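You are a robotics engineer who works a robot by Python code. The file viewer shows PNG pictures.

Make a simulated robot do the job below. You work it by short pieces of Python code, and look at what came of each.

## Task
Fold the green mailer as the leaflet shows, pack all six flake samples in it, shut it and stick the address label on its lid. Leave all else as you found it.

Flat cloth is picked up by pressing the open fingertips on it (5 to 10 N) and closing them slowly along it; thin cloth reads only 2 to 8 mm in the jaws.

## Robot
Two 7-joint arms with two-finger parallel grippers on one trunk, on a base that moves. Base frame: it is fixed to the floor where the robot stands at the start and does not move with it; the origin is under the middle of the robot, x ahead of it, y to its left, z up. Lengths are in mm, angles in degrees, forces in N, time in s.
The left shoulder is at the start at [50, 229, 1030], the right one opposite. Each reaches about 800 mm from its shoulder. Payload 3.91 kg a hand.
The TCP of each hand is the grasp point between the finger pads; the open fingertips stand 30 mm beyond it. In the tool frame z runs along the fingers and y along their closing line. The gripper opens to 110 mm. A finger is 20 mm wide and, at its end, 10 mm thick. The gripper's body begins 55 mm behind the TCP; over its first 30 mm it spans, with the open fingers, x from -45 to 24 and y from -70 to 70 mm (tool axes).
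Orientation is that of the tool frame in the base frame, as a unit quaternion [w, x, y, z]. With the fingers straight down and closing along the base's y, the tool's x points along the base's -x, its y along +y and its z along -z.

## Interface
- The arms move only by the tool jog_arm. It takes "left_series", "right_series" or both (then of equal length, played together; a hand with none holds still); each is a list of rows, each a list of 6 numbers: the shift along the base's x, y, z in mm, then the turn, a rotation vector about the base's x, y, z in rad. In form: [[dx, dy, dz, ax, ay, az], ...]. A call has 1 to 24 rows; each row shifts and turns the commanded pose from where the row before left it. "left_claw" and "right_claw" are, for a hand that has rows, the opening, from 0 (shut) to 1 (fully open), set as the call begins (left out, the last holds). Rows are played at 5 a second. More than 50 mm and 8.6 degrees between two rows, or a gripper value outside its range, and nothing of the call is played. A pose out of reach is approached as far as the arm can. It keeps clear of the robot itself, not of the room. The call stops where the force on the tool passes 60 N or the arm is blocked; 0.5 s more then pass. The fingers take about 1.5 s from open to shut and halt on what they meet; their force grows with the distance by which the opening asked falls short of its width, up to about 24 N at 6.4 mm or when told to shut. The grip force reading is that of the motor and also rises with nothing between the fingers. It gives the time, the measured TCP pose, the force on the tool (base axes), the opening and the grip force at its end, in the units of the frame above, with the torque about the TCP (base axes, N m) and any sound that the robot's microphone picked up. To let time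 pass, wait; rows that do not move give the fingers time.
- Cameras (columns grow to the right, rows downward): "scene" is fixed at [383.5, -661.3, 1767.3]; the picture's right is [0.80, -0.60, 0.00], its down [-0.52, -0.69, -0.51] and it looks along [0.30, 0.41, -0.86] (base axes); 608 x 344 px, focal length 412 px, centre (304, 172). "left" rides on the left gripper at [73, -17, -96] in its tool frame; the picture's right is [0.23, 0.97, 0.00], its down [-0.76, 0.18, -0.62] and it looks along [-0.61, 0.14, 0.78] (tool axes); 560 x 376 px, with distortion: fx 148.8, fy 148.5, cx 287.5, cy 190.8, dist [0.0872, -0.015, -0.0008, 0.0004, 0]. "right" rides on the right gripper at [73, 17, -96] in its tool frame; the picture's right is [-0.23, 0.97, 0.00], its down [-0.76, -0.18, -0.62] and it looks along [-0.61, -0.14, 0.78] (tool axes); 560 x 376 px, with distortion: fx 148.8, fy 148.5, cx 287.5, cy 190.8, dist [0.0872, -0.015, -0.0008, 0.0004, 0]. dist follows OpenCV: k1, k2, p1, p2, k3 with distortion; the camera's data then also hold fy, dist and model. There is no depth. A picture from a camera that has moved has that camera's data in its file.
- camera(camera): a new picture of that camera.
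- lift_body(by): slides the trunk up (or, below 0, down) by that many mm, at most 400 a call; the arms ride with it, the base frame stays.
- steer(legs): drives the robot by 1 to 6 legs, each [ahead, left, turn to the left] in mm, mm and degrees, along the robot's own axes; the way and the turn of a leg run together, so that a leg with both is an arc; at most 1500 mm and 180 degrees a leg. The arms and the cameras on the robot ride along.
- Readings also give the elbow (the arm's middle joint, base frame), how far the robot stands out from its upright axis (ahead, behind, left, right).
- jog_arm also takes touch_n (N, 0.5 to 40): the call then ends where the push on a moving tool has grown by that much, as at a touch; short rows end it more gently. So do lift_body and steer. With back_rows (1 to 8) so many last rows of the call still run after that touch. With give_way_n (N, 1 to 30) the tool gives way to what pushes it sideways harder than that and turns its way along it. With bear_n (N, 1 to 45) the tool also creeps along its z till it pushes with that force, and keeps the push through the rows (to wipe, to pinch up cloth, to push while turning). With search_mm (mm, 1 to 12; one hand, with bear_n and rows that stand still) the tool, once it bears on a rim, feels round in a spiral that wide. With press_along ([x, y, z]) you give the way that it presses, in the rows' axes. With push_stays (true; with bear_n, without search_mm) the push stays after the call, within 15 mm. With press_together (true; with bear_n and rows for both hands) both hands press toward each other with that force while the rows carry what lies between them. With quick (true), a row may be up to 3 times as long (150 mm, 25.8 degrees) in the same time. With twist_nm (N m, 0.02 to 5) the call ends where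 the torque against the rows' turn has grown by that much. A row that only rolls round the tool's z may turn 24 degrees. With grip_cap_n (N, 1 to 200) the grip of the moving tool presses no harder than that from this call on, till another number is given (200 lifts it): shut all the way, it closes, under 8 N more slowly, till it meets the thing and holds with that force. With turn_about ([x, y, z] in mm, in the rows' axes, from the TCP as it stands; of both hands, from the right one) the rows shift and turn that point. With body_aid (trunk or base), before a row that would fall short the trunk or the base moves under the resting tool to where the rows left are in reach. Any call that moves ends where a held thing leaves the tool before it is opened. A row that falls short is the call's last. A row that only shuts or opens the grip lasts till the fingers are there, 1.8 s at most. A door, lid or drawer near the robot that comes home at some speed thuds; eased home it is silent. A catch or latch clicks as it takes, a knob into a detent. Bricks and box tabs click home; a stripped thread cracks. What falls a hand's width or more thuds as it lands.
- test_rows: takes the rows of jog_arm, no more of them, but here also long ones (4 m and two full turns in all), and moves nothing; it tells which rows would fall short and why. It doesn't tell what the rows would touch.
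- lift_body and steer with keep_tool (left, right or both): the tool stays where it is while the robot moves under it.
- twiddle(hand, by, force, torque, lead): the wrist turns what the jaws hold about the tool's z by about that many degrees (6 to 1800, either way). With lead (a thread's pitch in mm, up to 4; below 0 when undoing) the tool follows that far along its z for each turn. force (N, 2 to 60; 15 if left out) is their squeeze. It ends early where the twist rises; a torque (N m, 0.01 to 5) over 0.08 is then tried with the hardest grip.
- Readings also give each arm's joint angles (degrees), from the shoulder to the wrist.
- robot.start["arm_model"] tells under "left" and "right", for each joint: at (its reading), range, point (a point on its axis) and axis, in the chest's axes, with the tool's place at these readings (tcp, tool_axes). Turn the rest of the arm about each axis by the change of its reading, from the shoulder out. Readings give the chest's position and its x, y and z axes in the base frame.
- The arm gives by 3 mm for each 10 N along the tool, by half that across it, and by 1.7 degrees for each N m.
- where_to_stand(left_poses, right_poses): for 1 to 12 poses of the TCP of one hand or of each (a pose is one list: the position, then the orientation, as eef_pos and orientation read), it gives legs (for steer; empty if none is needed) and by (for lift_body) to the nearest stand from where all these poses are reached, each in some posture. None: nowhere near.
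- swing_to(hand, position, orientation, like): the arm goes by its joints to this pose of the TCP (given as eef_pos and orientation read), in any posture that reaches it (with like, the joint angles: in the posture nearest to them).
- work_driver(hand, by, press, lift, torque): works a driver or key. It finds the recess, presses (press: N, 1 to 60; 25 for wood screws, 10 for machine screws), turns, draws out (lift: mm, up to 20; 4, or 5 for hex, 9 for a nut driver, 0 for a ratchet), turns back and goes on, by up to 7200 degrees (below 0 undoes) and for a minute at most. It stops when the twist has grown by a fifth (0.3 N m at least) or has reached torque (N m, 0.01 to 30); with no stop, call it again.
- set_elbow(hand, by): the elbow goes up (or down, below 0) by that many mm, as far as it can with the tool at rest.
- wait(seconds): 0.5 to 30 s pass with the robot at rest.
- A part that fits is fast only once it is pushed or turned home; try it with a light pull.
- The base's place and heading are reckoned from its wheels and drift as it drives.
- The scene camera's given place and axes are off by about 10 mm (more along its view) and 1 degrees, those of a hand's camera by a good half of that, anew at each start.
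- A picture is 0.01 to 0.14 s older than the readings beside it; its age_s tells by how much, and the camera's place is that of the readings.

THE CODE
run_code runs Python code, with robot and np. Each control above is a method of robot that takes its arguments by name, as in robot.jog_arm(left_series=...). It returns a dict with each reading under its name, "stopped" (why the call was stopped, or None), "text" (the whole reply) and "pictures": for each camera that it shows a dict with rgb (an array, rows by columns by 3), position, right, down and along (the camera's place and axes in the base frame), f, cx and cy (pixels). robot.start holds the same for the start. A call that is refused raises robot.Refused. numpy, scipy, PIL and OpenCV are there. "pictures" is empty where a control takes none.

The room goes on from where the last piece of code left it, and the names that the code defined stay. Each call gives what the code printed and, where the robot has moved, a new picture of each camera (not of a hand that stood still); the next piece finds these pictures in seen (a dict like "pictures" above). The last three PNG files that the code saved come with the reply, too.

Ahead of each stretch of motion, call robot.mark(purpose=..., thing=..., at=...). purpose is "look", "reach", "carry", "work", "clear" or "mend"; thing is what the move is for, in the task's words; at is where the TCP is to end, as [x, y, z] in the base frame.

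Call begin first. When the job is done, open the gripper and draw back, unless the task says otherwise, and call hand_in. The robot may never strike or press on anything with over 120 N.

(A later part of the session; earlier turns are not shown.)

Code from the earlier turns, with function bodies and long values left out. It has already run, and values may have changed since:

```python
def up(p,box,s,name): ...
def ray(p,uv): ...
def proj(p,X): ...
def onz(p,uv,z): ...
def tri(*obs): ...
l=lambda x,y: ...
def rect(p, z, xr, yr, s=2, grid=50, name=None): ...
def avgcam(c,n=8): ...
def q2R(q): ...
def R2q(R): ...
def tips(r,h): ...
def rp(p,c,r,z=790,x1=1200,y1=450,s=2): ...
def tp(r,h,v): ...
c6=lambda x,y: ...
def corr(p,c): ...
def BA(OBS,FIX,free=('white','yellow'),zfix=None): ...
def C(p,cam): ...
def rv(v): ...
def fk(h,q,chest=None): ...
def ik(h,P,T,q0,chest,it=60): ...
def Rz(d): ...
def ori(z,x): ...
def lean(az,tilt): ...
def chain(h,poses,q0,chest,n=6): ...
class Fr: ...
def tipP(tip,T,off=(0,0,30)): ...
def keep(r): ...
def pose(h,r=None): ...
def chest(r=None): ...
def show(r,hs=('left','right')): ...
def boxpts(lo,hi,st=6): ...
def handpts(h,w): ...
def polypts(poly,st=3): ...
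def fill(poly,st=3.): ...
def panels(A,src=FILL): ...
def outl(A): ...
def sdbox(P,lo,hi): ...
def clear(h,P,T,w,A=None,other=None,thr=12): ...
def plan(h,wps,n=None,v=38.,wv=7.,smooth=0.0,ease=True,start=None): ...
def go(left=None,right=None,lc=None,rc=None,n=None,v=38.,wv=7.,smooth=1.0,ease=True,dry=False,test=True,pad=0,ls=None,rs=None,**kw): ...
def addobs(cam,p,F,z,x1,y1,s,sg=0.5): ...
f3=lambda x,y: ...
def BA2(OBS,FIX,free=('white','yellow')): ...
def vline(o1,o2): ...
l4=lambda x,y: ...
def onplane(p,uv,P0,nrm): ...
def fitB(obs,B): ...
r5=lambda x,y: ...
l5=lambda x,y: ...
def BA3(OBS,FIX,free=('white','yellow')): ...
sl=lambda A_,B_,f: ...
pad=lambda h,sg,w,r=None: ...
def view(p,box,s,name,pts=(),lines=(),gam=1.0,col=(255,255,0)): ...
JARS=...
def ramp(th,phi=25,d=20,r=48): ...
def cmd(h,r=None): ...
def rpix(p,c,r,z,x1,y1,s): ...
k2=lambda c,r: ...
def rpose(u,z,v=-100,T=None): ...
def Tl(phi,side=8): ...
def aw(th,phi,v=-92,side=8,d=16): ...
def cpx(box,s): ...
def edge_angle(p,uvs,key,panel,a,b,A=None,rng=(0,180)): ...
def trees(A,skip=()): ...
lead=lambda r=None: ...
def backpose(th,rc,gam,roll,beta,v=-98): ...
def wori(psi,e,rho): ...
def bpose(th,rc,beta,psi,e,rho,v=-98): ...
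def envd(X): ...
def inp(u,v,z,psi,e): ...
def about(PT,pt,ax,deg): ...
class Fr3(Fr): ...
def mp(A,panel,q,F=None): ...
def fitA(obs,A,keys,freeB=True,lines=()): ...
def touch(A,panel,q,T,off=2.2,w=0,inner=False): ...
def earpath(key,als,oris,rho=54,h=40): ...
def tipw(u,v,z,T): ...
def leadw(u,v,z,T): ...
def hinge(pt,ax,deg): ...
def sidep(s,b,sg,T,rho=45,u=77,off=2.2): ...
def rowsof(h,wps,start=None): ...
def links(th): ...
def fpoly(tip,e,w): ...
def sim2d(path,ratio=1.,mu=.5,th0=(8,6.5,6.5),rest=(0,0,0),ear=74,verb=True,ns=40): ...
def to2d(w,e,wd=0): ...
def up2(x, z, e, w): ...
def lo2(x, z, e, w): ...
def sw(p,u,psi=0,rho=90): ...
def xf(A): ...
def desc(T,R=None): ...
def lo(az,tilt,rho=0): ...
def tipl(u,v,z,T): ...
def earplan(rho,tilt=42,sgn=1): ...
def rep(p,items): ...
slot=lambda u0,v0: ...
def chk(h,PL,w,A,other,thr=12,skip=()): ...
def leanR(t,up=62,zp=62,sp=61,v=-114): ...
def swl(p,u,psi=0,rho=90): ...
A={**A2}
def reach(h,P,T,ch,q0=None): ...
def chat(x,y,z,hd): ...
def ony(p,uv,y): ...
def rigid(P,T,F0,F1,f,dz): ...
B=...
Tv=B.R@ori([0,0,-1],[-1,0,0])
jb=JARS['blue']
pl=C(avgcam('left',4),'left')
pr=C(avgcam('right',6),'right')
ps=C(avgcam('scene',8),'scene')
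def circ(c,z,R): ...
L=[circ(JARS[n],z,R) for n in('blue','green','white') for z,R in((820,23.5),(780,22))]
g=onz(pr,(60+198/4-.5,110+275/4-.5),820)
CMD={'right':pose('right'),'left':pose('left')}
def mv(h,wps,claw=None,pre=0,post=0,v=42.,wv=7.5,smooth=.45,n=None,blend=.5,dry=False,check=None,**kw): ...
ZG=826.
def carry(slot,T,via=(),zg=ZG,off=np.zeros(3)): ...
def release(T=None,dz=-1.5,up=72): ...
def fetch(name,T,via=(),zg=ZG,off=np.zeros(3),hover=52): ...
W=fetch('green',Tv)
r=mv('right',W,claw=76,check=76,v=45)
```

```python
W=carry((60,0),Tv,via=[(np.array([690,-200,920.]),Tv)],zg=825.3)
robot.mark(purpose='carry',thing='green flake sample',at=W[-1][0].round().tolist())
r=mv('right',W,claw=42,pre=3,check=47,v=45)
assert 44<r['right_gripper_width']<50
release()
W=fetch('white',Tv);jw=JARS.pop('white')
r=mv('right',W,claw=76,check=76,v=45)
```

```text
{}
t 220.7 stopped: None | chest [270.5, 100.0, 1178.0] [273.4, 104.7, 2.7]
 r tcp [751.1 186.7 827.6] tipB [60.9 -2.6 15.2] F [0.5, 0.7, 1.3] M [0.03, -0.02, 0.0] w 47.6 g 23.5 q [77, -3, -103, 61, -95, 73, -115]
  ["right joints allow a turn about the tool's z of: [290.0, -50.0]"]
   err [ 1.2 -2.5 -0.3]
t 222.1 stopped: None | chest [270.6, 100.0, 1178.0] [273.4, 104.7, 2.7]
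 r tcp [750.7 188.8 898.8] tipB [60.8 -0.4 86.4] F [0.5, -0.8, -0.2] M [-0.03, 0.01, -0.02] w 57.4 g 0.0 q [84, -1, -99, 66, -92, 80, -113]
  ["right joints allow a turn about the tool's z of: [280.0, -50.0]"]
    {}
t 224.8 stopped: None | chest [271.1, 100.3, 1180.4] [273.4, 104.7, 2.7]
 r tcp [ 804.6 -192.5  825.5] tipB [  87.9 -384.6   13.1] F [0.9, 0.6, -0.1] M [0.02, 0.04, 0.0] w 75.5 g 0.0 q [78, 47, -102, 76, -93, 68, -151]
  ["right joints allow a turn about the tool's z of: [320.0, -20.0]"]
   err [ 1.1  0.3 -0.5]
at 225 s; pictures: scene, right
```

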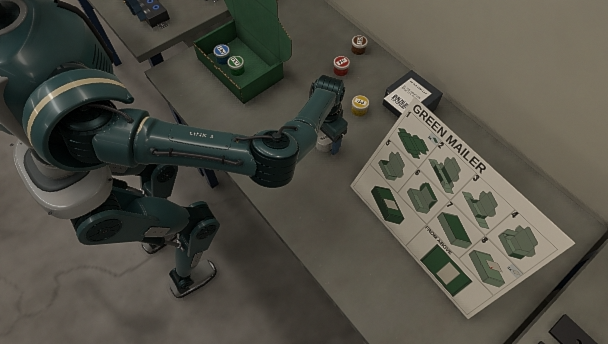

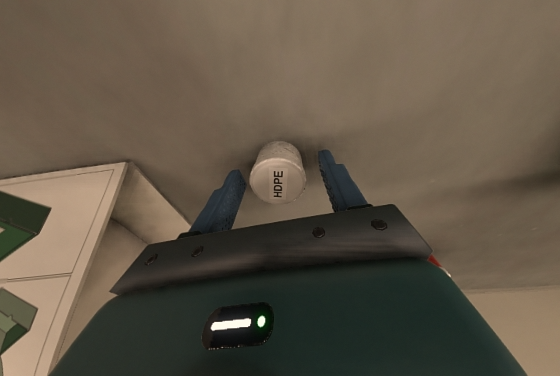

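```python
def release(dz=-1.2,up=72,w=55):
    P,T0=CMD['right'];robot.mark(purpose='clear',thing='flake sample in the mailer',at=(P+[0,0,up]).round().tolist())
    rows=[[0,0,dz,0,0,0],[0,0,up*.25,0,0,0],[0,0,up*.4,0,0,0],[0,0,up*.35-dz,0,0,0]]
    r=keep(robot.jog_arm(right_series=rows,right_claw=w/110));CMD['right']=(P+[0,0,up],T0);show(r,['right']);return r
W=carry((60,-65),Tv,via=[(np.array([775,-110,912.]),Tv)],zg=825.3)
robot.mark(purpose='carry',thing='white flake sample',at=W[-1][0].round().tolist())
r=mv('right',W,claw=42,pre=3,check=47,v=42)
assert 44<r['right_gripper_width']<50
release()
for st in((415,55,1184,8),(415,55,1130,8),(420,60,1184,12),(425,60,1140,12)):
    ch=chat(*st);out=[]
    for n in('brown','red','yellow'):
        j=JARS[n];sh_=ch[0]+ch[1]@np.array([50,-229,0]);az=np.degrees(np.arctan2(*(sh_[:2]-j)[::-1]))
        for tilt in(0,10,15,20,25,30,35,40,45,50):
            d=lean(az,tilt);T=ori(d,[np.cos(np.radians(az)),np.sin(np.radians(az)),0])
            e,q,pts=reach('right',np.array([j[0],j[1],814])-12*d,T,ch)
            if e<1 and q[3]>15: out.append((n,round(az),tilt,q.round().astype(int).tolist()));break
    print(st,out)
```

```text
{'fing:spR': (7, 11), 'fing:inR': (8, 11)}
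t 228.6 stopped: None | chest [269.9, 100.2, 1175.4] [273.4, 104.7, 2.7]
 r tcp [755.4 123.6 826.8] tipB [ 60.9 -65.8  14.4] F [-1.2, 0.9, 6.2] M [0.02, 0.05, -0.07] w 48.0 g 23.6 q [79, 8, -103, 72, -96, 73, -115]
  ["right joints allow a turn about the tool's z of: [290.0, -50.0]"]
   err [ 1.  -0.7 -1.1]
t 229.9 stopped: None | chest [271.5, 100.4, 1175.4] [273.4, 104.7, 2.7]
 r tcp [754.5 127.4 900.4] tipB [ 60.3 -61.9  88. ] F [0.2, -0.4, -0.5] M [-0.01, -0.04, 0.0] w 55.0 g 0.1 q [85, 10, -99, 78, -92, 79, -113]
  ["right joints allow a turn about the tool's z of: [280.0, -50.0]"]
(415, 55, 1184, 8) [('brown', -163, 20, [71, 2, -84, 22, 73, -55, 13]), ('red', -163, 0, [72, 16, -88, 51, 78, -77, 27]), ('yellow', -179, 0, [69, 46, -89, 80, 78, -74, 43])]
(415, 55, 1130, 8) [('brown', -163, 15, [79, 0, -91, 19, -96, 64, -169]), ('red', -163, 0, [77, 19, -88, 57, 81, -82, 30]), ('yellow', -179, 0, [75, 49, -88, 85, 81, -80, 44])]
(420, 60, 1184, 12) [('brown', -163, 15, [59, 1, -24, 30, 19, -72, 6]), ('red', -163, 0, [71, 26, -88, 61, 78, -76, 32]), ('yellow', 179, 0, [68, 54, -89, 86, 78, -72, 46])]
(425, 60, 1140, 12) [('brown', -163, 10, [64, 1, -25, 30, 22, -82, 6]), ('red', -163, 0, [75, 29, -88, 67, 80, -80, 35]), ('yellow', 179, 0, [73, 57, -89, 91, 80, -77, 48])]
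at 230 s; pictures: scene, right
```

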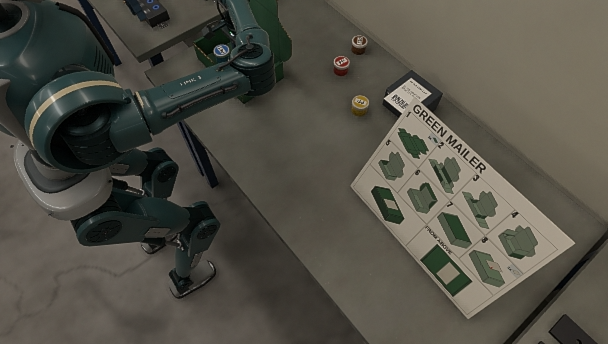

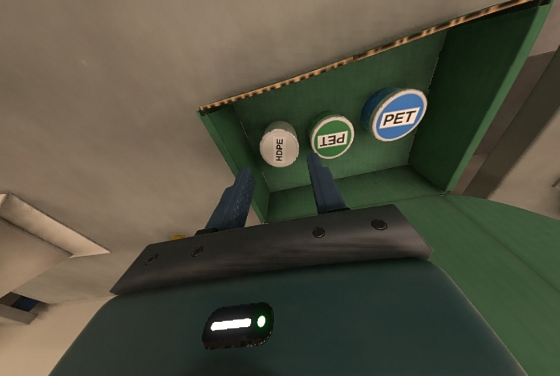

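```python
def To(az,tilt): return ori(lean(az,tilt),[np.cos(np.radians(az)),np.sin(np.radians(az)),0])
F0=Fr([273.4,104.7,0],2.7);F1=Fr([410,55,0],8.)
Tt=To(-176,22);jy=JARS['yellow']
Pw=np.array([jy[0]-12,jy[1],888.]);Pb=F0.p(*F1.inv(Pw));Tb=F0.R@F1.R.T@Tt;print(Pb)
P0,T0=CMD['right']
robot.mark(purpose='reach',thing='yellow flake sample',at=Pw.round().tolist())
r=mv('right',[(P0+[-4,-70,8],T0),(Pb,Tb)],claw=76,check=76,v=42)
r=keep(robot.steer(legs=[[131.4,-62.2,5.3]]));show(r)
CMD={'right':pose('right'),'left':pose('left')}
```

```text
[ 789.6 -157.   888. ]
    {}
t 232.2 stopped: None | chest [270.7, 100.1, 1178.4] [273.4, 104.7, 2.7]
 r tcp [ 790.9 -156.4  886.4] tipB [  88.  -348.7   76.2] F [0.0, -0.9, -0.1] M [0.01, 0.05, 0.02] w 75.8 g 0.0 q [85, 57, -105, 104, -118, 60, -119]
  ["right joints allow a turn about the tool's z of: [300.0, -60.0]"]
   err [ 1.3  0.6 -1.6]
t 237.9 stopped: stopped in leg 1: the robot was blocked (the scanner: something stands in the base's way); the commanded pose is now the measured one | chest [391.8, 55.7, 1177.0] [390.2, 56.4, 7.6]
 l tcp [670.5 377.2 970.5] tipB [ -3.  186.5 159. ] F [0.0, 0.6, -0.1] M [0.04, -0.01, -0.01] w 40.3 g 0.1 q [54, 86, -58, 135, 90, -76, 50]
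 r tcp [ 933.4 -156.9  885.6] tipB [ 230.1 -358.2   75.3] F [0.8, -0.3, 0.0] M [0.0, 0.0, 0.0] w 75.8 g 0.0 q [85, 57, -105, 104, -118, 60, -119]
  ['stops so far: 1', "stopped in leg 1: the robot was blocked (the scanner: something stands in the base's way); the commanded pose is now the measured one"]
at 238 s; pictures: scene, right, left
```

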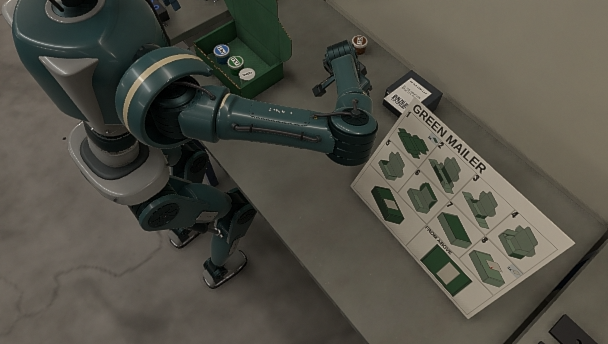

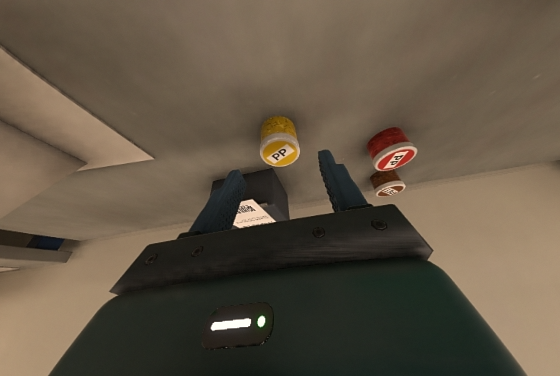

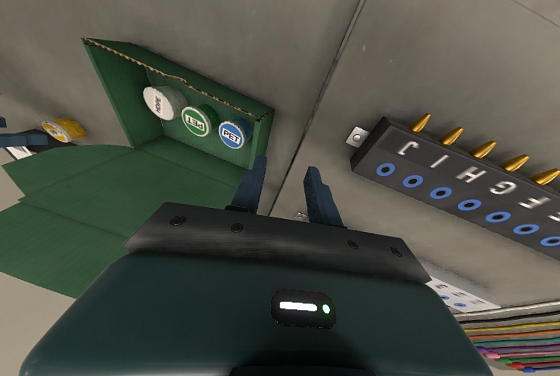

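```python
pl=C(avgcam('left',4),'left');pr=C(avgcam('right',8),'right');ps=C(avgcam('scene',8),'scene')
L=[circ(JARS[n],z,R) for n in JARS for z,R in((820,23.7),(780,22))]
view(pr,(200,100,440,240),5,'r.png',lines=L,gam=.8)
view(pl,(0,20,300,310),3,'l.png',lines=outl(A)+[circ(B.p(60,v,0),822.4,23.7) for v in(65,-2,-65)],gam=.7)
ch=chest()
for n in('brown','red'):
    j=JARS[n]
    for tilt in(20,25,30,35,40):
        T=To(-165,tilt);G=np.array([j[0],j[1],814])-12*T[:,2]
        print(n,tilt,robot.test_rows(right_series=rowsof('right',[(G+[-30,-20,70],T),(G,T)]))['text'][:150])
```

```text
brown 20 right hand would fall short: row 2 (row 2: joint 7 at its end (1 is at the shoulder); short by 24.0 mm and 0.0 degrees; the last pose is in reach with
brown 25 every row is in reach
brown 30 every row is in reach
brown 35 every row is in reach
brown 40 every row is in reach
red 20 every row is in reach
red 25 every row is in reach
red 30 every row is in reach
red 35 every row is in reach
red 40 every row is in reach
at 238 s; pictures: scene, r.png, l.png
```

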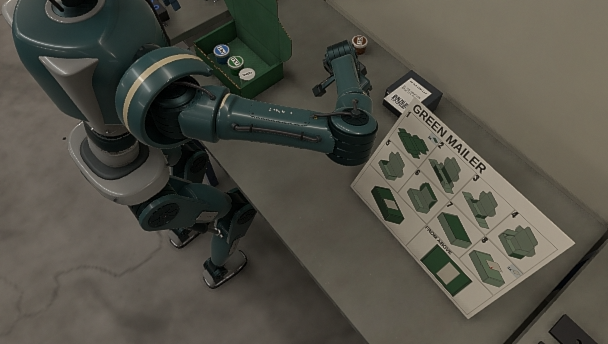

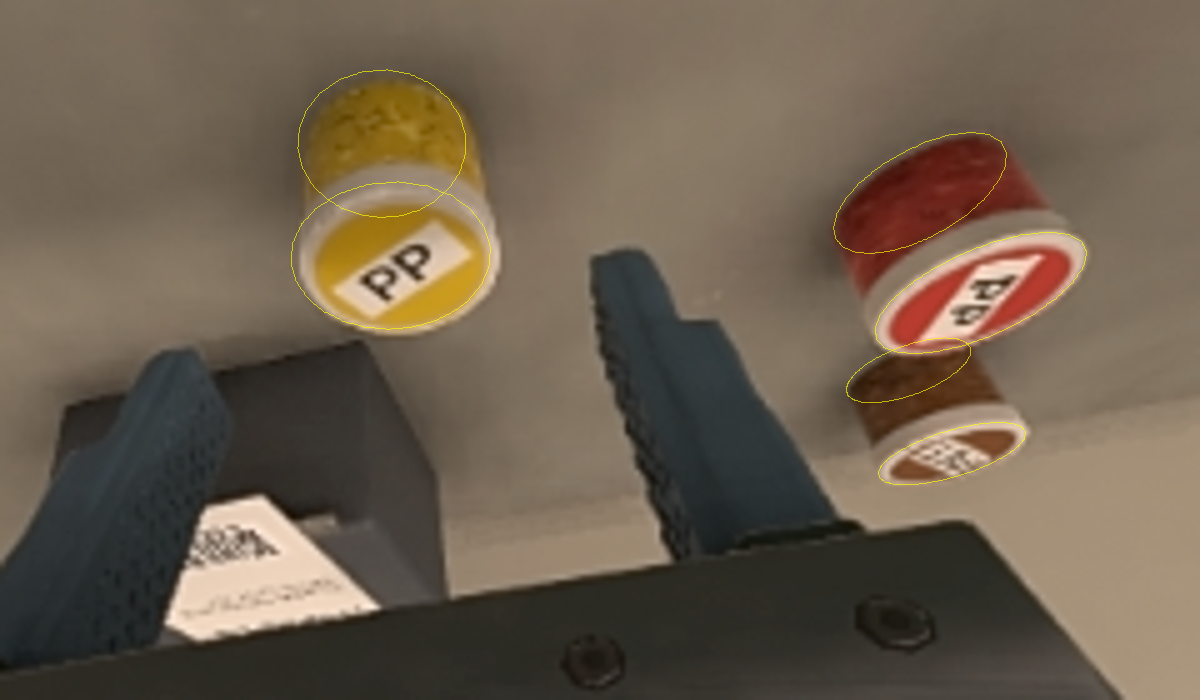

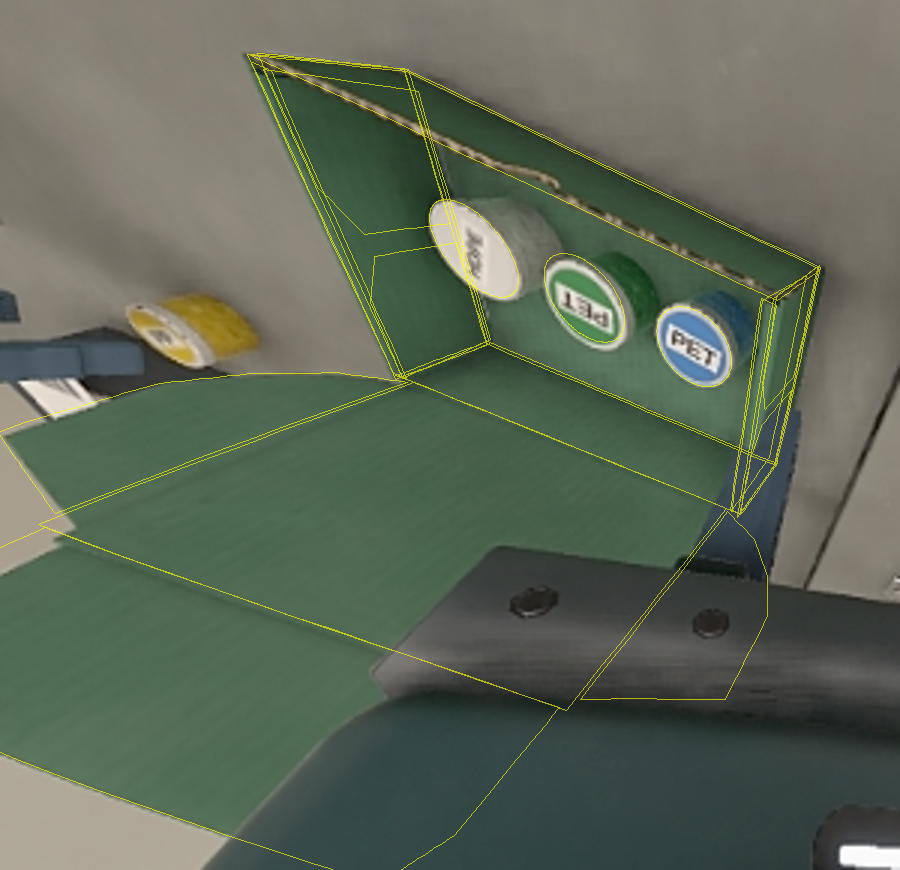

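```python
def mv2(WL=None,WR=None,lc=None,rc=None,pre=0,post=0,v=42.,wv=7.5,smooth=.45,n=None,blend=.5,dry=False,**kw):
    W={h:w for h,w in(('left',WL),('right',WR)) if w is not None}
    n=n or max(len(plan(h,w,None,v,wv,smooth,True,CMD[h])[0]) for h,w in W.items())
    PL={h:plan(h,w,n,v,wv,smooth,True,CMD[h]) for h,w in W.items()}
    a={}
    for h in W:
        rows=np.vstack([np.zeros((pre,6)),PL[h][0],np.zeros((post,6))])
        assert len(rows)<=24 and np.linalg.norm(rows[:,:3],axis=1).max()<=50 and np.linalg.norm(rows[:,3:],axis=1).max()<=np.radians(8.6),(h,len(rows),np.linalg.norm(rows[:,:3],axis=1).max(),np.degrees(np.linalg.norm(rows[:,3:],axis=1).max()))
        a[h+'_series']=rows.round(5).tolist()
    t=robot.test_rows(**a)['text']
    if dry: print(n,t[:400]);return {h:PL[h][1] for h in W}
    if 'fall short:' in t: raise RuntimeError(t)
    if lc is not None:a['left_claw']=lc/110
    if rc is not None:a['right_claw']=rc/110
    r=keep(robot.jog_arm(**a,**kw));show(r,list(W))
    for h in W:
        P,T=pose(h);Pc,Tc_=W[h][-1];Pc=np.array(Pc,float);print('   err',h,(P-Pc).round(1))
        if r['stopped']: CMD[h]=(P,T);continue
        if np.linalg.norm(r[h+'_force'])<2.5: Pc=Pc+blend*(P-Pc)
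        CMD[h]=(Pc,Tc_)
    if r['stopped']: raise RuntimeError('stopped')
    return r
jy=JARS.pop('yellow')+[1,1.5]
Tt=To(-176,22);G=np.array([*jy,814.])-12*Tt[:,2]
robot.mark(purpose='reach',thing='yellow flake sample',at=G.round().tolist())
r=mv2(WL=[(np.array([705,445,1030.]),B.R@ori(lean(110,12),[-.9,.45,0]))],WR=[(G+[-3,0,35],Tt),(G,Tt)],v=22)
pr_lab1=C(avgcam('right',6),'right')
def carry2(slot,T,via,zg):
    P0,T0=CMD['right'];S=B.p(*slot,0);S[2]=zg+2.4;S=S-12*T[:,2]*[1,1,0]
    return [(P0+[-3,0,45],T0)]+list(via)+[(S*[1,1,0]+[0,0,925]+B.d([-22,-40,0]),T),(S+B.d([-3,0,52]),T),(S,T)]
W=carry2((113,65),Tt,[(np.array([850,-120,915.]),Tt),(np.array([778,-30,925.]),Tt)],pose('right')[0][2])
PL=mv('right',W,dry=True,check=47,v=45)
print([clear('right',P,T,47,None,other=(*pose('left'),40)) for P,T in PL[-4:]])
```

```text
t 239.5 stopped: None | chest [391.8, 55.7, 1177.0] [390.2, 56.4, 7.6]
 l tcp [ 703.6  445.4 1030.2] tipB [ 34.  253.  218.5] F [0.0, 0.4, -0.1] M [0.0, 0.01, 0.02] w 40.3 g 0.0 q [60, 84, -51, 120, 100, -90, 6]
 r tcp [ 955.7 -156.1  826. ] tipB [ 252.5 -358.6   15.8] F [-0.4, -0.9, -0.4] M [-0.02, -0.02, 0.02] w 75.8 g 0.0 q [78, 52, -106, 93, -120, 52, -120]
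  ["left joints allow a turn about the tool's z of: [170.0, -160.0]", "right joints allow a turn about the tool's z of: [340.0, -60.0]", 'stops so far: 1']
   err left [-1.4  0.4  0.2]
   err right [-1.   0.6  0.9]
    {'fing:spL': (7, 15), 'fing:inL': (8, 15)}
16 every row is in reach
[{}, {}, {}, {}]
at 240 s; pictures: scene, right, left
```

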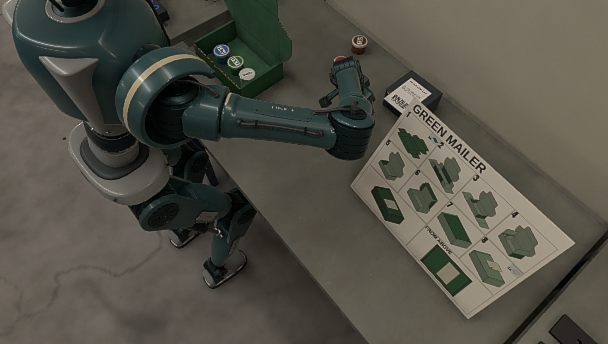

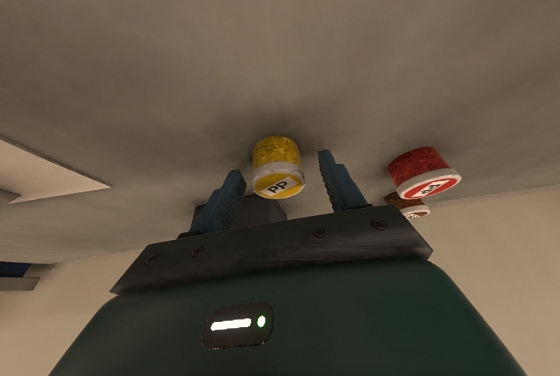

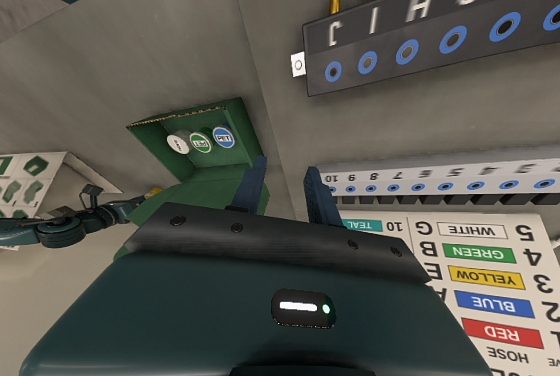

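```python
def carry2(slot,T,via,zg):
    P0,T0=CMD['right'];S=B.p(*slot,0);S[2]=zg+2.4;S=S-12*T[:,2]*[1,1,0]
    return [(P0+[-3,0,45],T0)]+list(via)+[(S*[1,1,0]+[0,0,925]+B.d([-16,-36,0]),T),(S+B.d([0,0,58]),T),(S,T)]
W=carry2((115,65),Tt,[(np.array([850,-120,915.]),Tt),(np.array([778,-30,925.]),Tt)],pose('right')[0][2])
robot.mark(purpose='carry',thing='yellow flake sample',at=W[-1][0].round().tolist())
r=mv('right',W,claw=42,pre=3,check=47,v=45)
assert 44<r['right_gripper_width']<50
release()
jr=JARS.pop('red');Tr=To(-170,22);G=np.array([*jr,814.])-12*Tr[:,2];P0,_=CMD['right']
W=[(P0+B.d([-14,-40,14]),Tt),(np.array([780,-25,915.]),Tt),(np.array([845,-112,910.]),Tt),(np.array([935,-100,900.]),Tr),(G+[-8,-8,58],Tr),(G,Tr)]
PL=mv('right',W,dry=True,check=76,v=47,smooth=.6)
```

```text
{'fing:spL': (7, 15), 'fing:inL': (8, 15)}
t 244.2 stopped: None | chest [393.9, 54.9, 1176.8] [390.2, 56.4, 7.6]
 r tcp [795.4 259.8 829.5] tipB [121.7  67.5  19.3] F [0.4, 0.4, 3.3] M [-0.02, -0.04, -0.04] w 47.4 g 21.0 q [74, -14, -105, 72, -125, 77, -81]
  ["right joints allow a turn about the tool's z of: [270.0, -100.0]", 'stops so far: 1']
   err [-0.3  2.2  1.1]
t 245.5 stopped: None | chest [394.1, 55.0, 1176.7] [390.2, 56.4, 7.6]
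 r tcp [796.6 260.4 902.6] tipB [122.7  67.8  92.3] F [-0.4, -0.3, 0.8] M [-0.05, -0.03, -0.03] w 55.4 g 0.0 q [81, -12, -99, 78, -119, 84, -82]
  ["right joints allow a turn about the tool's z of: [280.0, -90.0]", 'stops so far: 1']
    {}
15 every row is in reach
at 246 s; pictures: scene, right
```

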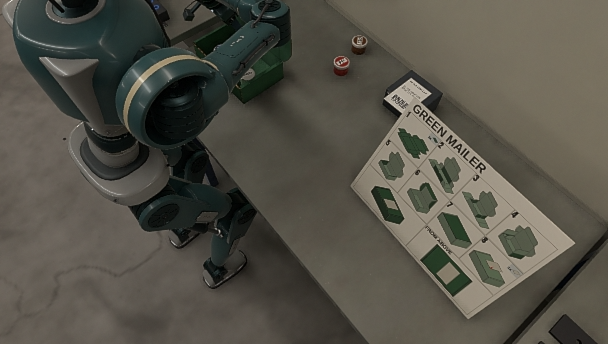

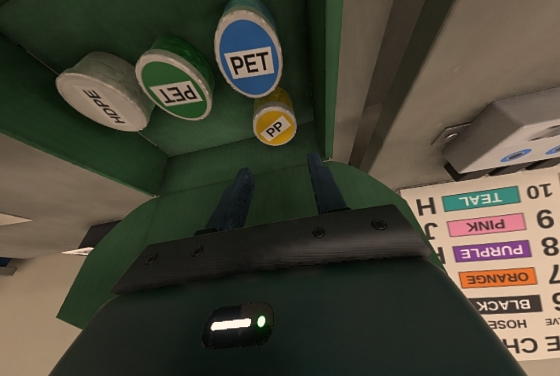

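```python
robot.mark(purpose='reach',thing='red flake sample',at=G.round().tolist())
r=mv('right',W,claw=76,v=47,smooth=.6)
W=carry2((115,0),Tt,[(np.array([940,-105,900.]),Tr),(np.array([845,-115,915.]),Tt),(np.array([778,-30,925.]),Tt)],pose('right')[0][2])
PL=mv('right',W,dry=True,check=47,v=46,smooth=.6)
```

```text
t 249.0 stopped: None | chest [394.1, 54.8, 1181.2] [390.2, 56.4, 7.6]
 r tcp [1010.    -2.8  823.4] tipB [ 317.1 -208.5   13.1] F [0.1, -0.1, -0.2] M [-0.01, 0.0, 0.0] w 76.2 g 0.0 q [77, 24, -103, 70, -114, 55, -125]
  ["right joints allow a turn about the tool's z of: [330.0, -50.0]", 'stops so far: 1']
   err [-0.4  3.8 -1.7]
    {'fing:base': (12, 16)}
16 every row is in reach
at 249 s; pictures: scene, right
```

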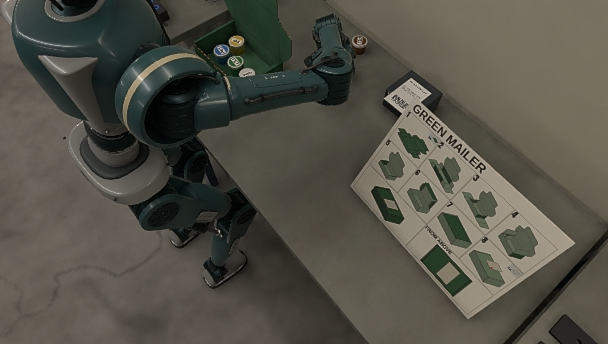

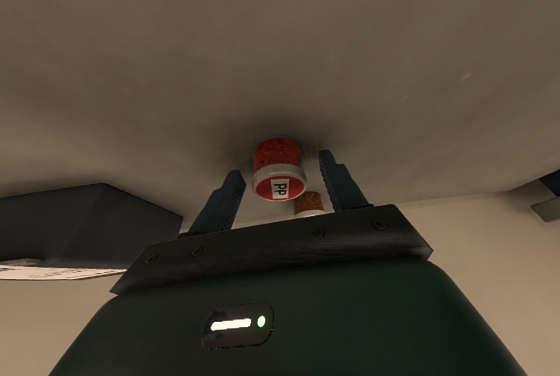

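```python
pr_lab2=C(avgcam('right',8),'right')
robot.mark(purpose='carry',thing='red flake sample',at=W[-1][0].round().tolist())
r=mv('right',W,claw=42,pre=3,v=46,smooth=.6)
assert 44<r['right_gripper_width']<50
release()
jb=JARS.pop('brown');Tb=To(-165,27);G=np.array([*jb,814.])-12*Tb[:,2];P0,_=CMD['right']
W=[(P0+B.d([-14,-40,14]),Tt),(np.array([780,-25,915.]),Tt),(np.array([845,-112,910.]),Tt),(np.array([950,-90,900.]),Tb),(G+[-28,-12,48],Tb),(G,Tb)]
PL=mv('right',W,dry=True,check=76,v=47,smooth=.6)
robot.mark(purpose='reach',thing='brown flake sample',at=G.round().tolist())
r=mv('right',W,claw=76,v=47,smooth=.6)
```

```text
t 253.7 stopped: None | chest [392.1, 56.3, 1179.9] [390.2, 56.4, 7.6]
 r tcp [801.6 192.4 827.3] tipB [123.1  -0.3  17.1] F [0.2, 0.2, -0.4] M [-0.04, 0.03, 0.01] w 47.4 g 23.3 q [75, -1, -106, 87, -128, 77, -78]
  ["right joints allow a turn about the tool's z of: [280.0, -110.0]", 'stops so far: 1']
   err [ 1.4 -0.3  1.5]
t 255.0 stopped: None | chest [392.1, 56.3, 1179.9] [390.2, 56.4, 7.6]
 r tcp [803.2 192.  898.9] tipB [124.7  -0.8  88.7] F [1.0, -0.2, 0.0] M [0.04, 0.02, -0.05] w 54.5 g 0.0 q [82, 0, -101, 93, -121, 83, -79]
  ["right joints allow a turn about the tool's z of: [280.0, -100.0]", 'stops so far: 1']
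    {}
16 every row is in reach
t 259.4 stopped: None | chest [392.1, 56.4, 1179.9] [390.2, 56.4, 7.6]
 r tcp [1108.1   24.7  827.3] tipB [ 419.1 -186.4   18.1] F [-0.7, -0.5, -0.5] M [0.02, -0.02, 0.01] w 75.8 g 0.0 q [73, 3, -96, 23, -99, 46, -161]
  ["right joints allow a turn about the tool's z of: [330.0, -10.0]", 'stops so far: 1']
   err [-1.9 -2.2  2.6]
at 259 s; pictures: scene, right
```

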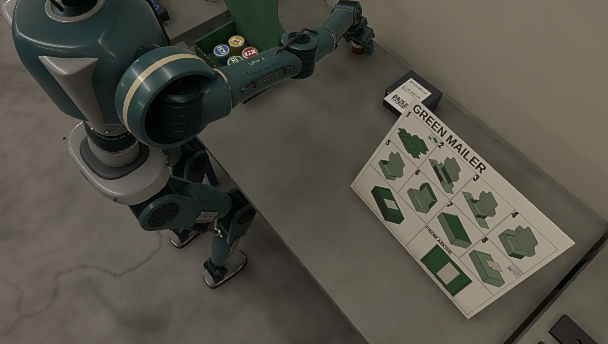

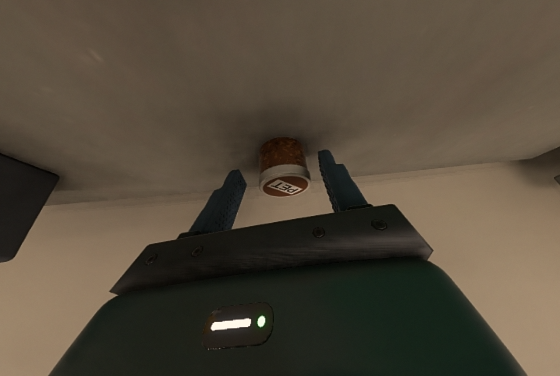

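```python
pr=C(avgcam('right',4),'right')
view(pr,(220,120,350,215),7,'r.png',lines=[circ(jb,820,23.7),circ(jb,780,22)],gam=.7)
P,T=pose('right');print('pot in tool frame',(T.T@(np.array([*jb,814])-P)).round(1))
Tb2=To(-176,27)
W=carry2((115,-65),Tb2,[(np.array([1040,-30,895.]),Tb),(np.array([940,-105,905.]),Tb),(np.array([845,-115,915.]),Tb2),(np.array([778,-30,925.]),Tb2)],P[2])
W=W[:1]+W[1:]
PL=mv('right',W,dry=True,check=47,v=46,smooth=.6)
```

```text
pot in tool frame [-1.   1.6 15.4]
    {'fing:sideR': (12, 15), 'fing:spR': (6, 16), 'fing:inR': (7, 16)}
17 every row is in reach
at 259 s; pictures: scene, r.png
```

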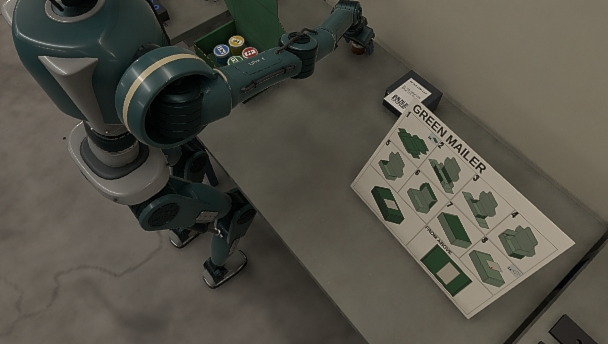

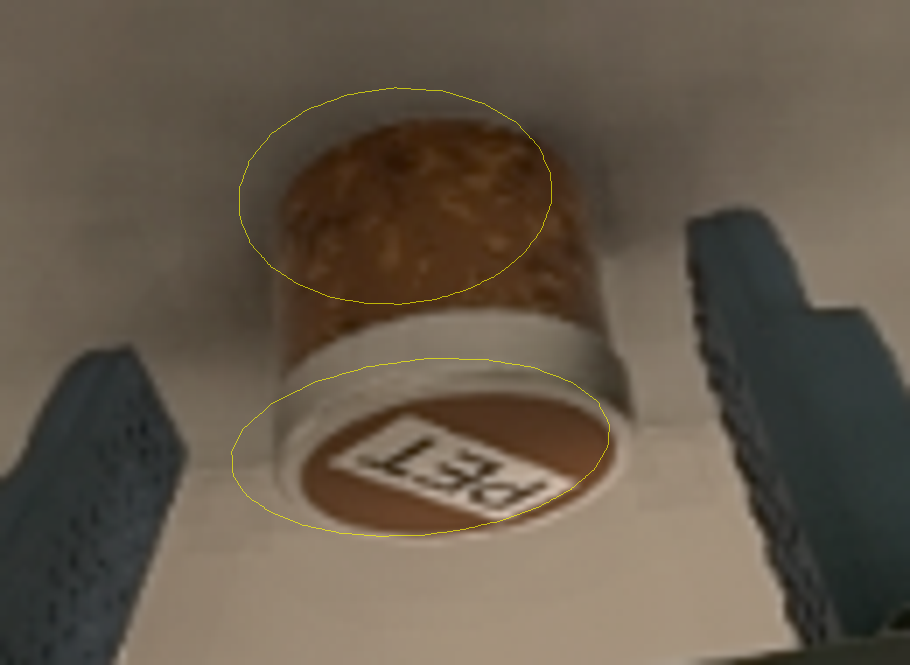

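```python
g=onz(pr,cpx((220,120,350,215),7)(452,458),820);print(g,jb)
jb=g[:2];G=np.array([*jb,814.])-12*Tb[:,2]
CMD['right']=pose('right')
r=mv('right',[(G,Tb)],n=2,blend=1.)
P,T=pose('right');print('pot in tool frame',(T.T@(np.array([*jb,814])-P)).round(1))
W=carry2((115,-65),Tb2,[(np.array([1040,-30,895.]),Tb),(np.array([940,-105,905.]),Tb),(np.array([845,-115,915.]),Tb2),(np.array([778,-30,925.]),Tb2)],P[2])
W[0]=(P+[-12,-3,42],Tb)
robot.mark(purpose='carry',thing='brown flake sample',at=W[-1][0].round().tolist())
r=mv('right',W,claw=42,pre=3,v=46,smooth=.6)
```

```text
[1115.1   32.   820. ] [1115.2   28.3]
t 260.1 stopped: None | chest [392.1, 56.4, 1179.9] [390.2, 56.4, 7.6]
 r tcp [1110.4   31.   823.3] tipB [ 422.  -180.2   14.2] F [0.9, 0.9, 0.3] M [0.01, 0.03, 0.02] w 75.8 g 0.1 q [73, 0, -95, 18, -98, 46, -164]
  ["right joints allow a turn about the tool's z of: [330.0, -10.0]", 'stops so far: 1']
   err [ 0.6  0.4 -1.4]
pot in tool frame [ 0.  -0.3 10.4]
t 265.0 stopped: None | chest [393.0, 55.2, 1179.7] [390.1, 56.4, 7.6]
 r tcp [801.9 129.  826.5] tipB [121.6 -63.7  17.5] F [-0.3, 0.3, 7.2] M [-0.1, -0.12, 0.01] w 47.4 g 21.2 q [74, 10, -108, 101, -138, 80, -72]
  ["right joints allow a turn about the tool's z of: [270.0, -130.0]", 'stops so far: 1']
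   err [-1.9  1.2  0.8]
at 265 s; pictures: scene, right
```

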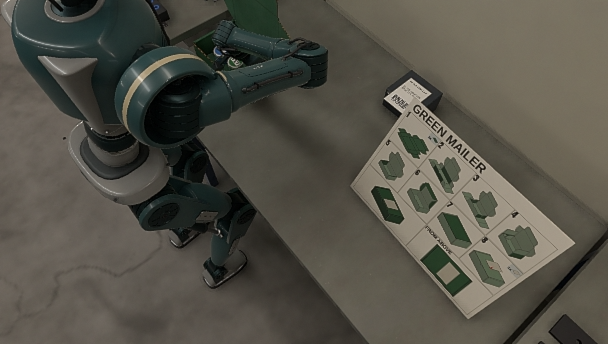

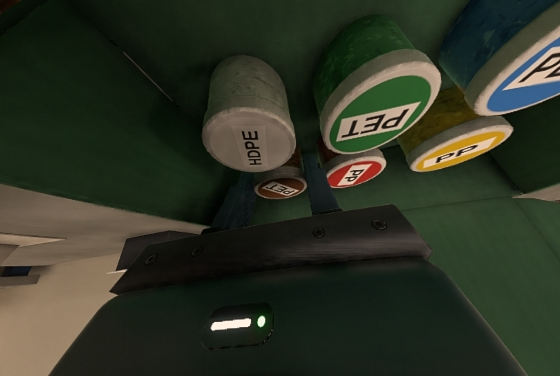

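```python
release(dz=0.5,up=76)
pl_old=pl
pl=C(avgcam('left',6),'left');pr=C(avgcam('right',6),'right');ps=C(avgcam('scene',6),'scene')
view(pl,(0,60,560,376),2,'l.png',lines=outl(A),gam=.8)
view(pr,(0,0,560,376),2,'r.png',lines=outl(A),gam=.7)
for nm,uv in(('panel front',(400,168)),('panel back',(400,195)),('chart bottom',(400,222)),('chart bottom 2',(500,222))):
    print(nm,[onz(pl,uv,z).round() for z in(838,880,920)])
```

```text
t 266.9 stopped: None | chest [392.9, 56.2, 1179.8] [390.2, 56.4, 7.6]
 r tcp [802.3 128.  900.4] tipB [121.9 -64.7  91.4] F [-0.7, 0.5, -0.2] M [-0.01, 0.0, 0.02] w 55.3 g 0.0 q [81, 12, -103, 108, -130, 86, -74]
  ["right joints allow a turn about the tool's z of: [280.0, -120.0]", 'stops so far: 1']
panel front [array([831., 620., 838.]), array([800., 598., 880.]), array([770., 578., 920.])]
panel back [array([907., 643., 838.]), array([865., 618., 880.]), array([824., 594., 920.])]
chart bottom [array([1010.,  672.,  838.]), array([952., 643., 880.]), array([897., 615., 920.])]
chart bottom 2 [array([988., 846., 838.]), array([933., 791., 880.]), array([881., 738., 920.])]
at 267 s; pictures: scene, right, l.png, r.png
```

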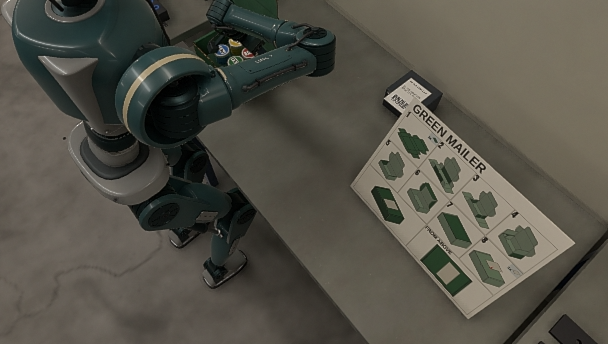

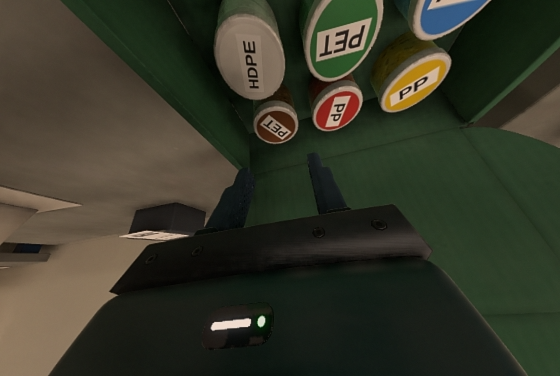

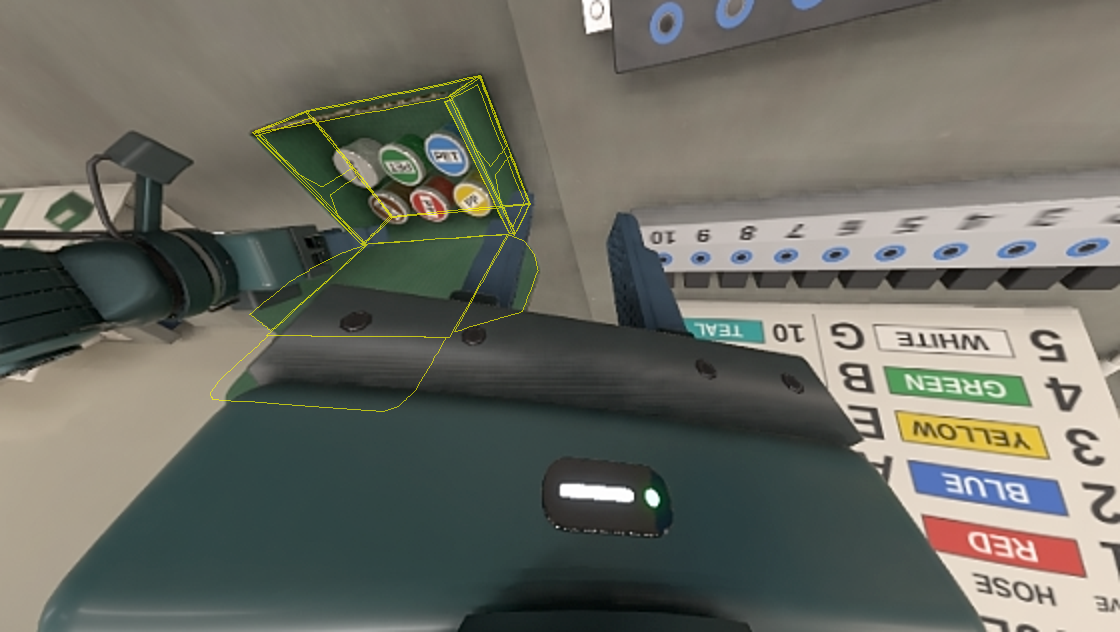

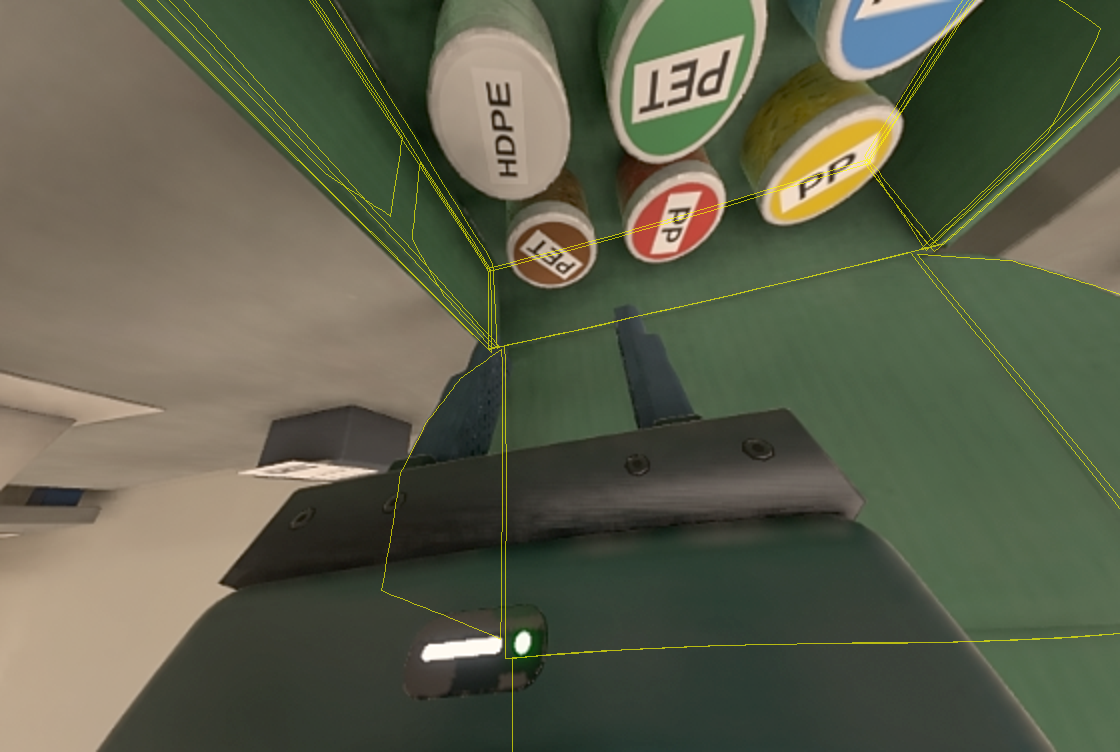

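```python
pr_lab3=pr
c=cpx((0,20,300,310),3)
F_,A1=fitA([(pl_old,'lid',(373,-106),c(56,539)),(pl_old,'lid',(223,-108),c(405,380))],A,['lid'],freeB=False)
A['lid']=-2.
def dustpath(key,als_,T,s=85,w=46):
    sg=-1 if key[-1]=='R' else 1
    return [touch({**A,key:a},key,(223+s,sg*(110+w)),T if not callable(T) else T(a),off=2.2+(7 if i==0 else 0)) for i,a in enumerate(als_)]
dal=[0,20,40,60,80,100,120,139]
DL=dustpath('dustL',dal,lambda a:lo(90+a*.14,62,90))
TK=mp(A,'tuck',(373+6,-20));Tkr=B.R@ori([0,0,-1],[0,-1,0]);Tkl=B.R@ori([0,0,-1],[0,1,0])
HR=(TK+[0,0,30],Tkr);print('tuck hold',HR[0],B.inv(HR[0]))
for a,w in zip(dal,DL):
    c_=clear('left',*w,0,{**A,'dustL':a},other=(*HR,3),thr=14);print(a,B.inv(w[0]+30*w[1][:,2]).round(),c_)
for nm,Tk in(('camR',Tkr),('camL',Tkl)):
    P0,T0=CMD['right']
    WR=[(B.p(85,-70,215),sl(T0,Tk,.35)),(B.p(105,-45,325),sl(T0,Tk,.8)),(HR[0]+[0,0,80],Tk),(HR[0],Tk)]
    WL=[(B.p(150,262,200),lo(92,45,100)),tipl(178,195,165,lo(90,62,90)),DL[0]]
    PL=mv2(WL,WR,dry=True,v=36)
    chk('right',PL['right'],40,A,None);chk('left',PL['left'],0,A,None)
    print([clear('right',*a,40,None,other=(*b,0)) for a,b in zip(PL['right'],PL['left'])][-3:])
print(robot.test_rows(left_series=rowsof('left',WL+DL[1:],CMD['left']))['text'])
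```

```text
B [690.  185.  782.4] 4.0 {'lid': -1.7} res [ 0.3 -0.4  2.6  0.6]
tuck hold [ 850.1  176.1 1035. ] [159.  -20.  252.6]
0 [176. 156. 151.] {'fing:dustL': 9}
20 [154. 157. 152.] {'fing:dustL': 3}
40 [138. 153. 152.] {'fing:dustL': 3}
60 [124. 142. 153.] {'fing:dustL': 3}
80 [114. 127. 153.] {'fing:dustL': 3}
100 [112. 108. 153.] {'fing:dustL': 3}
120 [114.  93. 153.] {'fing:dustL': 3}
139 [121.  82. 153.] {'fing:dustL': 2}
16 right hand would fall short: row 12, 13, 14 (row 12: joint 7 at its end (1 is at the shoulder); short by 12.0 mm and 5.0 degrees; another posture of the arm reaches the last pose; with body_aid the robot looks for a place from which the rows are in reach)
    {}
    {'fing:dustL': (9, 16)}
[{}, {}, {}]
16 every row is in reach
    {}
    {'fing:dustL': (9, 16)}
[{}, {}, {}]
every row is in reach
at 267 s; pictures: scene
```

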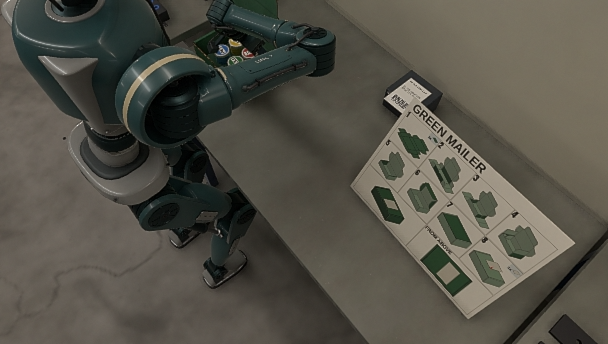

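```python
HR=(HR[0],Tkl)
print([clear('left',*w,0,None,other=(*HR,3)) for w in DL])
robot.mark(purpose='reach',thing="lid's left dust flap, with the lid held from above",at=DL[0][0].round().tolist())
r=mv2(WL,WR,lc=0,rc=40,v=36)
```

```text
[{}, {}, {}, {}, {}, {}, {}, {}]
t 270.6 stopped: None | chest [392.7, 56.4, 1179.9] [390.2, 56.4, 7.6]
 l tcp [854.9 379.5 948.4] tipB [178.  156.1 151.9] F [0.0, 0.0, 0.3] M [-0.03, 0.01, 0.03] w 0.1 g 18.9 q [50, 52, -50, 70, 128, -83, 1]
 r tcp [ 850.   177.9 1033.9] tipB [159.1 -18.4 221.5] F [0.4, -0.1, -0.3] M [-0.02, 0.03, 0.02] w 40.6 g 0.1 q [94, 2, -88, 74, -86, 94, -14]
  ["left joints allow a turn about the tool's z of: [180.0, -180.0]", "right joints allow a turn about the tool's z of: [210.0, -150.0]", 'stops so far: 1']
   err left [1.7 0.2 1. ]
   err right [-0.1  1.8 -1.1]
at 271 s; pictures: scene, right, left
```

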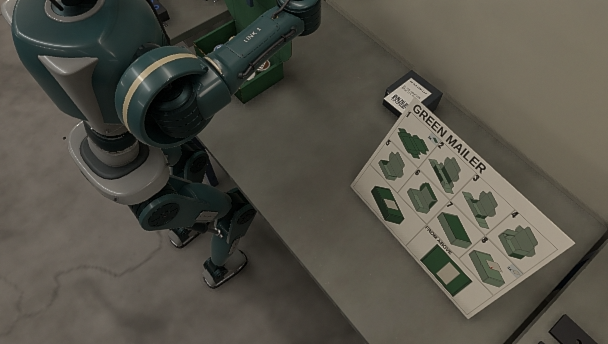

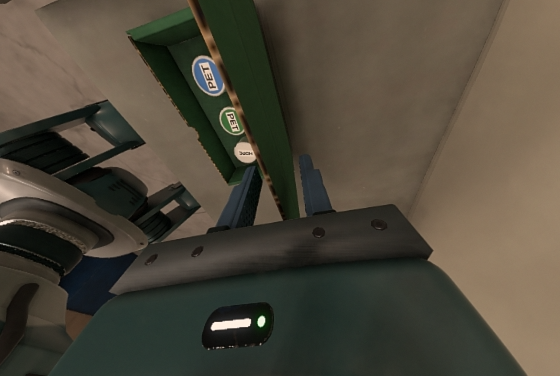

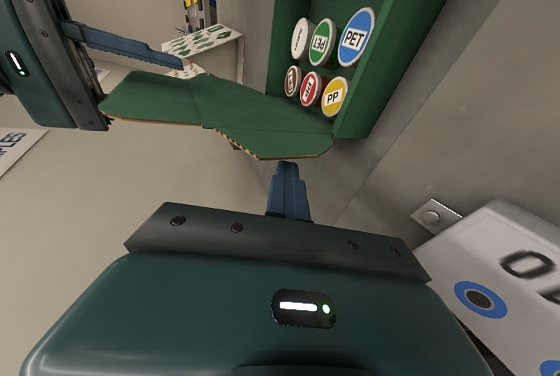

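```python
pl=C(avgcam('left',4),'left');view(pl,(80,20,440,230),3,'l.png',lines=outl(A),gam=.7)
robot.mark(purpose='work',thing="lid's left dust flap",at=DL[-1][0].round().tolist())
r=keep(robot.jog_arm(right_series=[[0]*6]*3+[[0,0,-2.5,0,0,0]]*2,right_claw=0));show(r,['right'])
CMD['right']=(CMD['right'][0]-[0,0,5],CMD['right'][1])
r=mv2(WL=DL[1:],v=13,post=2,smooth=.5);show(r,['right'])
```

```text
t 272.6 stopped: None | chest [392.2, 56.5, 1180.1] [390.2, 56.4, 7.6]
 r tcp [ 850.4  178.1 1033.7] tipB [159.5 -18.2 221.3] F [-0.3, 1.2, 8.1] M [-0.11, 0.08, 0.03] w 2.4 g 24.5 q [94, 2, -88, 74, -86, 93, -14]
  ["right joints allow a turn about the tool's z of: [210.0, -150.0]", 'stops so far: 1']
t 275.2 stopped: None | chest [392.8, 56.8, 1177.8] [390.2, 56.4, 7.6]
 l tcp [791.7 301.  949.7] tipB [118.5  83.7 153.2] F [-1.9, 5.2, 0.3] M [0.05, -0.01, 0.09] w 0.1 g 18.9 q [35, 69, -52, 110, 123, -41, 24]
  ["left joints allow a turn about the tool's z of: [200.0, -160.0]", 'stops so far: 1']
   err left [-2.4  1.9  0.4]
t 275.2 stopped: None | chest [392.8, 56.8, 1177.8] [390.2, 56.4, 7.6]
 r tcp [ 848.9  176.2 1033.5] tipB [157.8 -19.9 221.1] F [0.8, -3.7, 7.6] M [0.03, 0.06, 0.34] w 2.4 g 24.2 q [94, 2, -88, 74, -86, 94, -14]
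  ["left joints allow a turn about the tool's z of: [200.0, -160.0]", 'stops so far: 1']
at 275 s; pictures: scene, right, left, l.png
```

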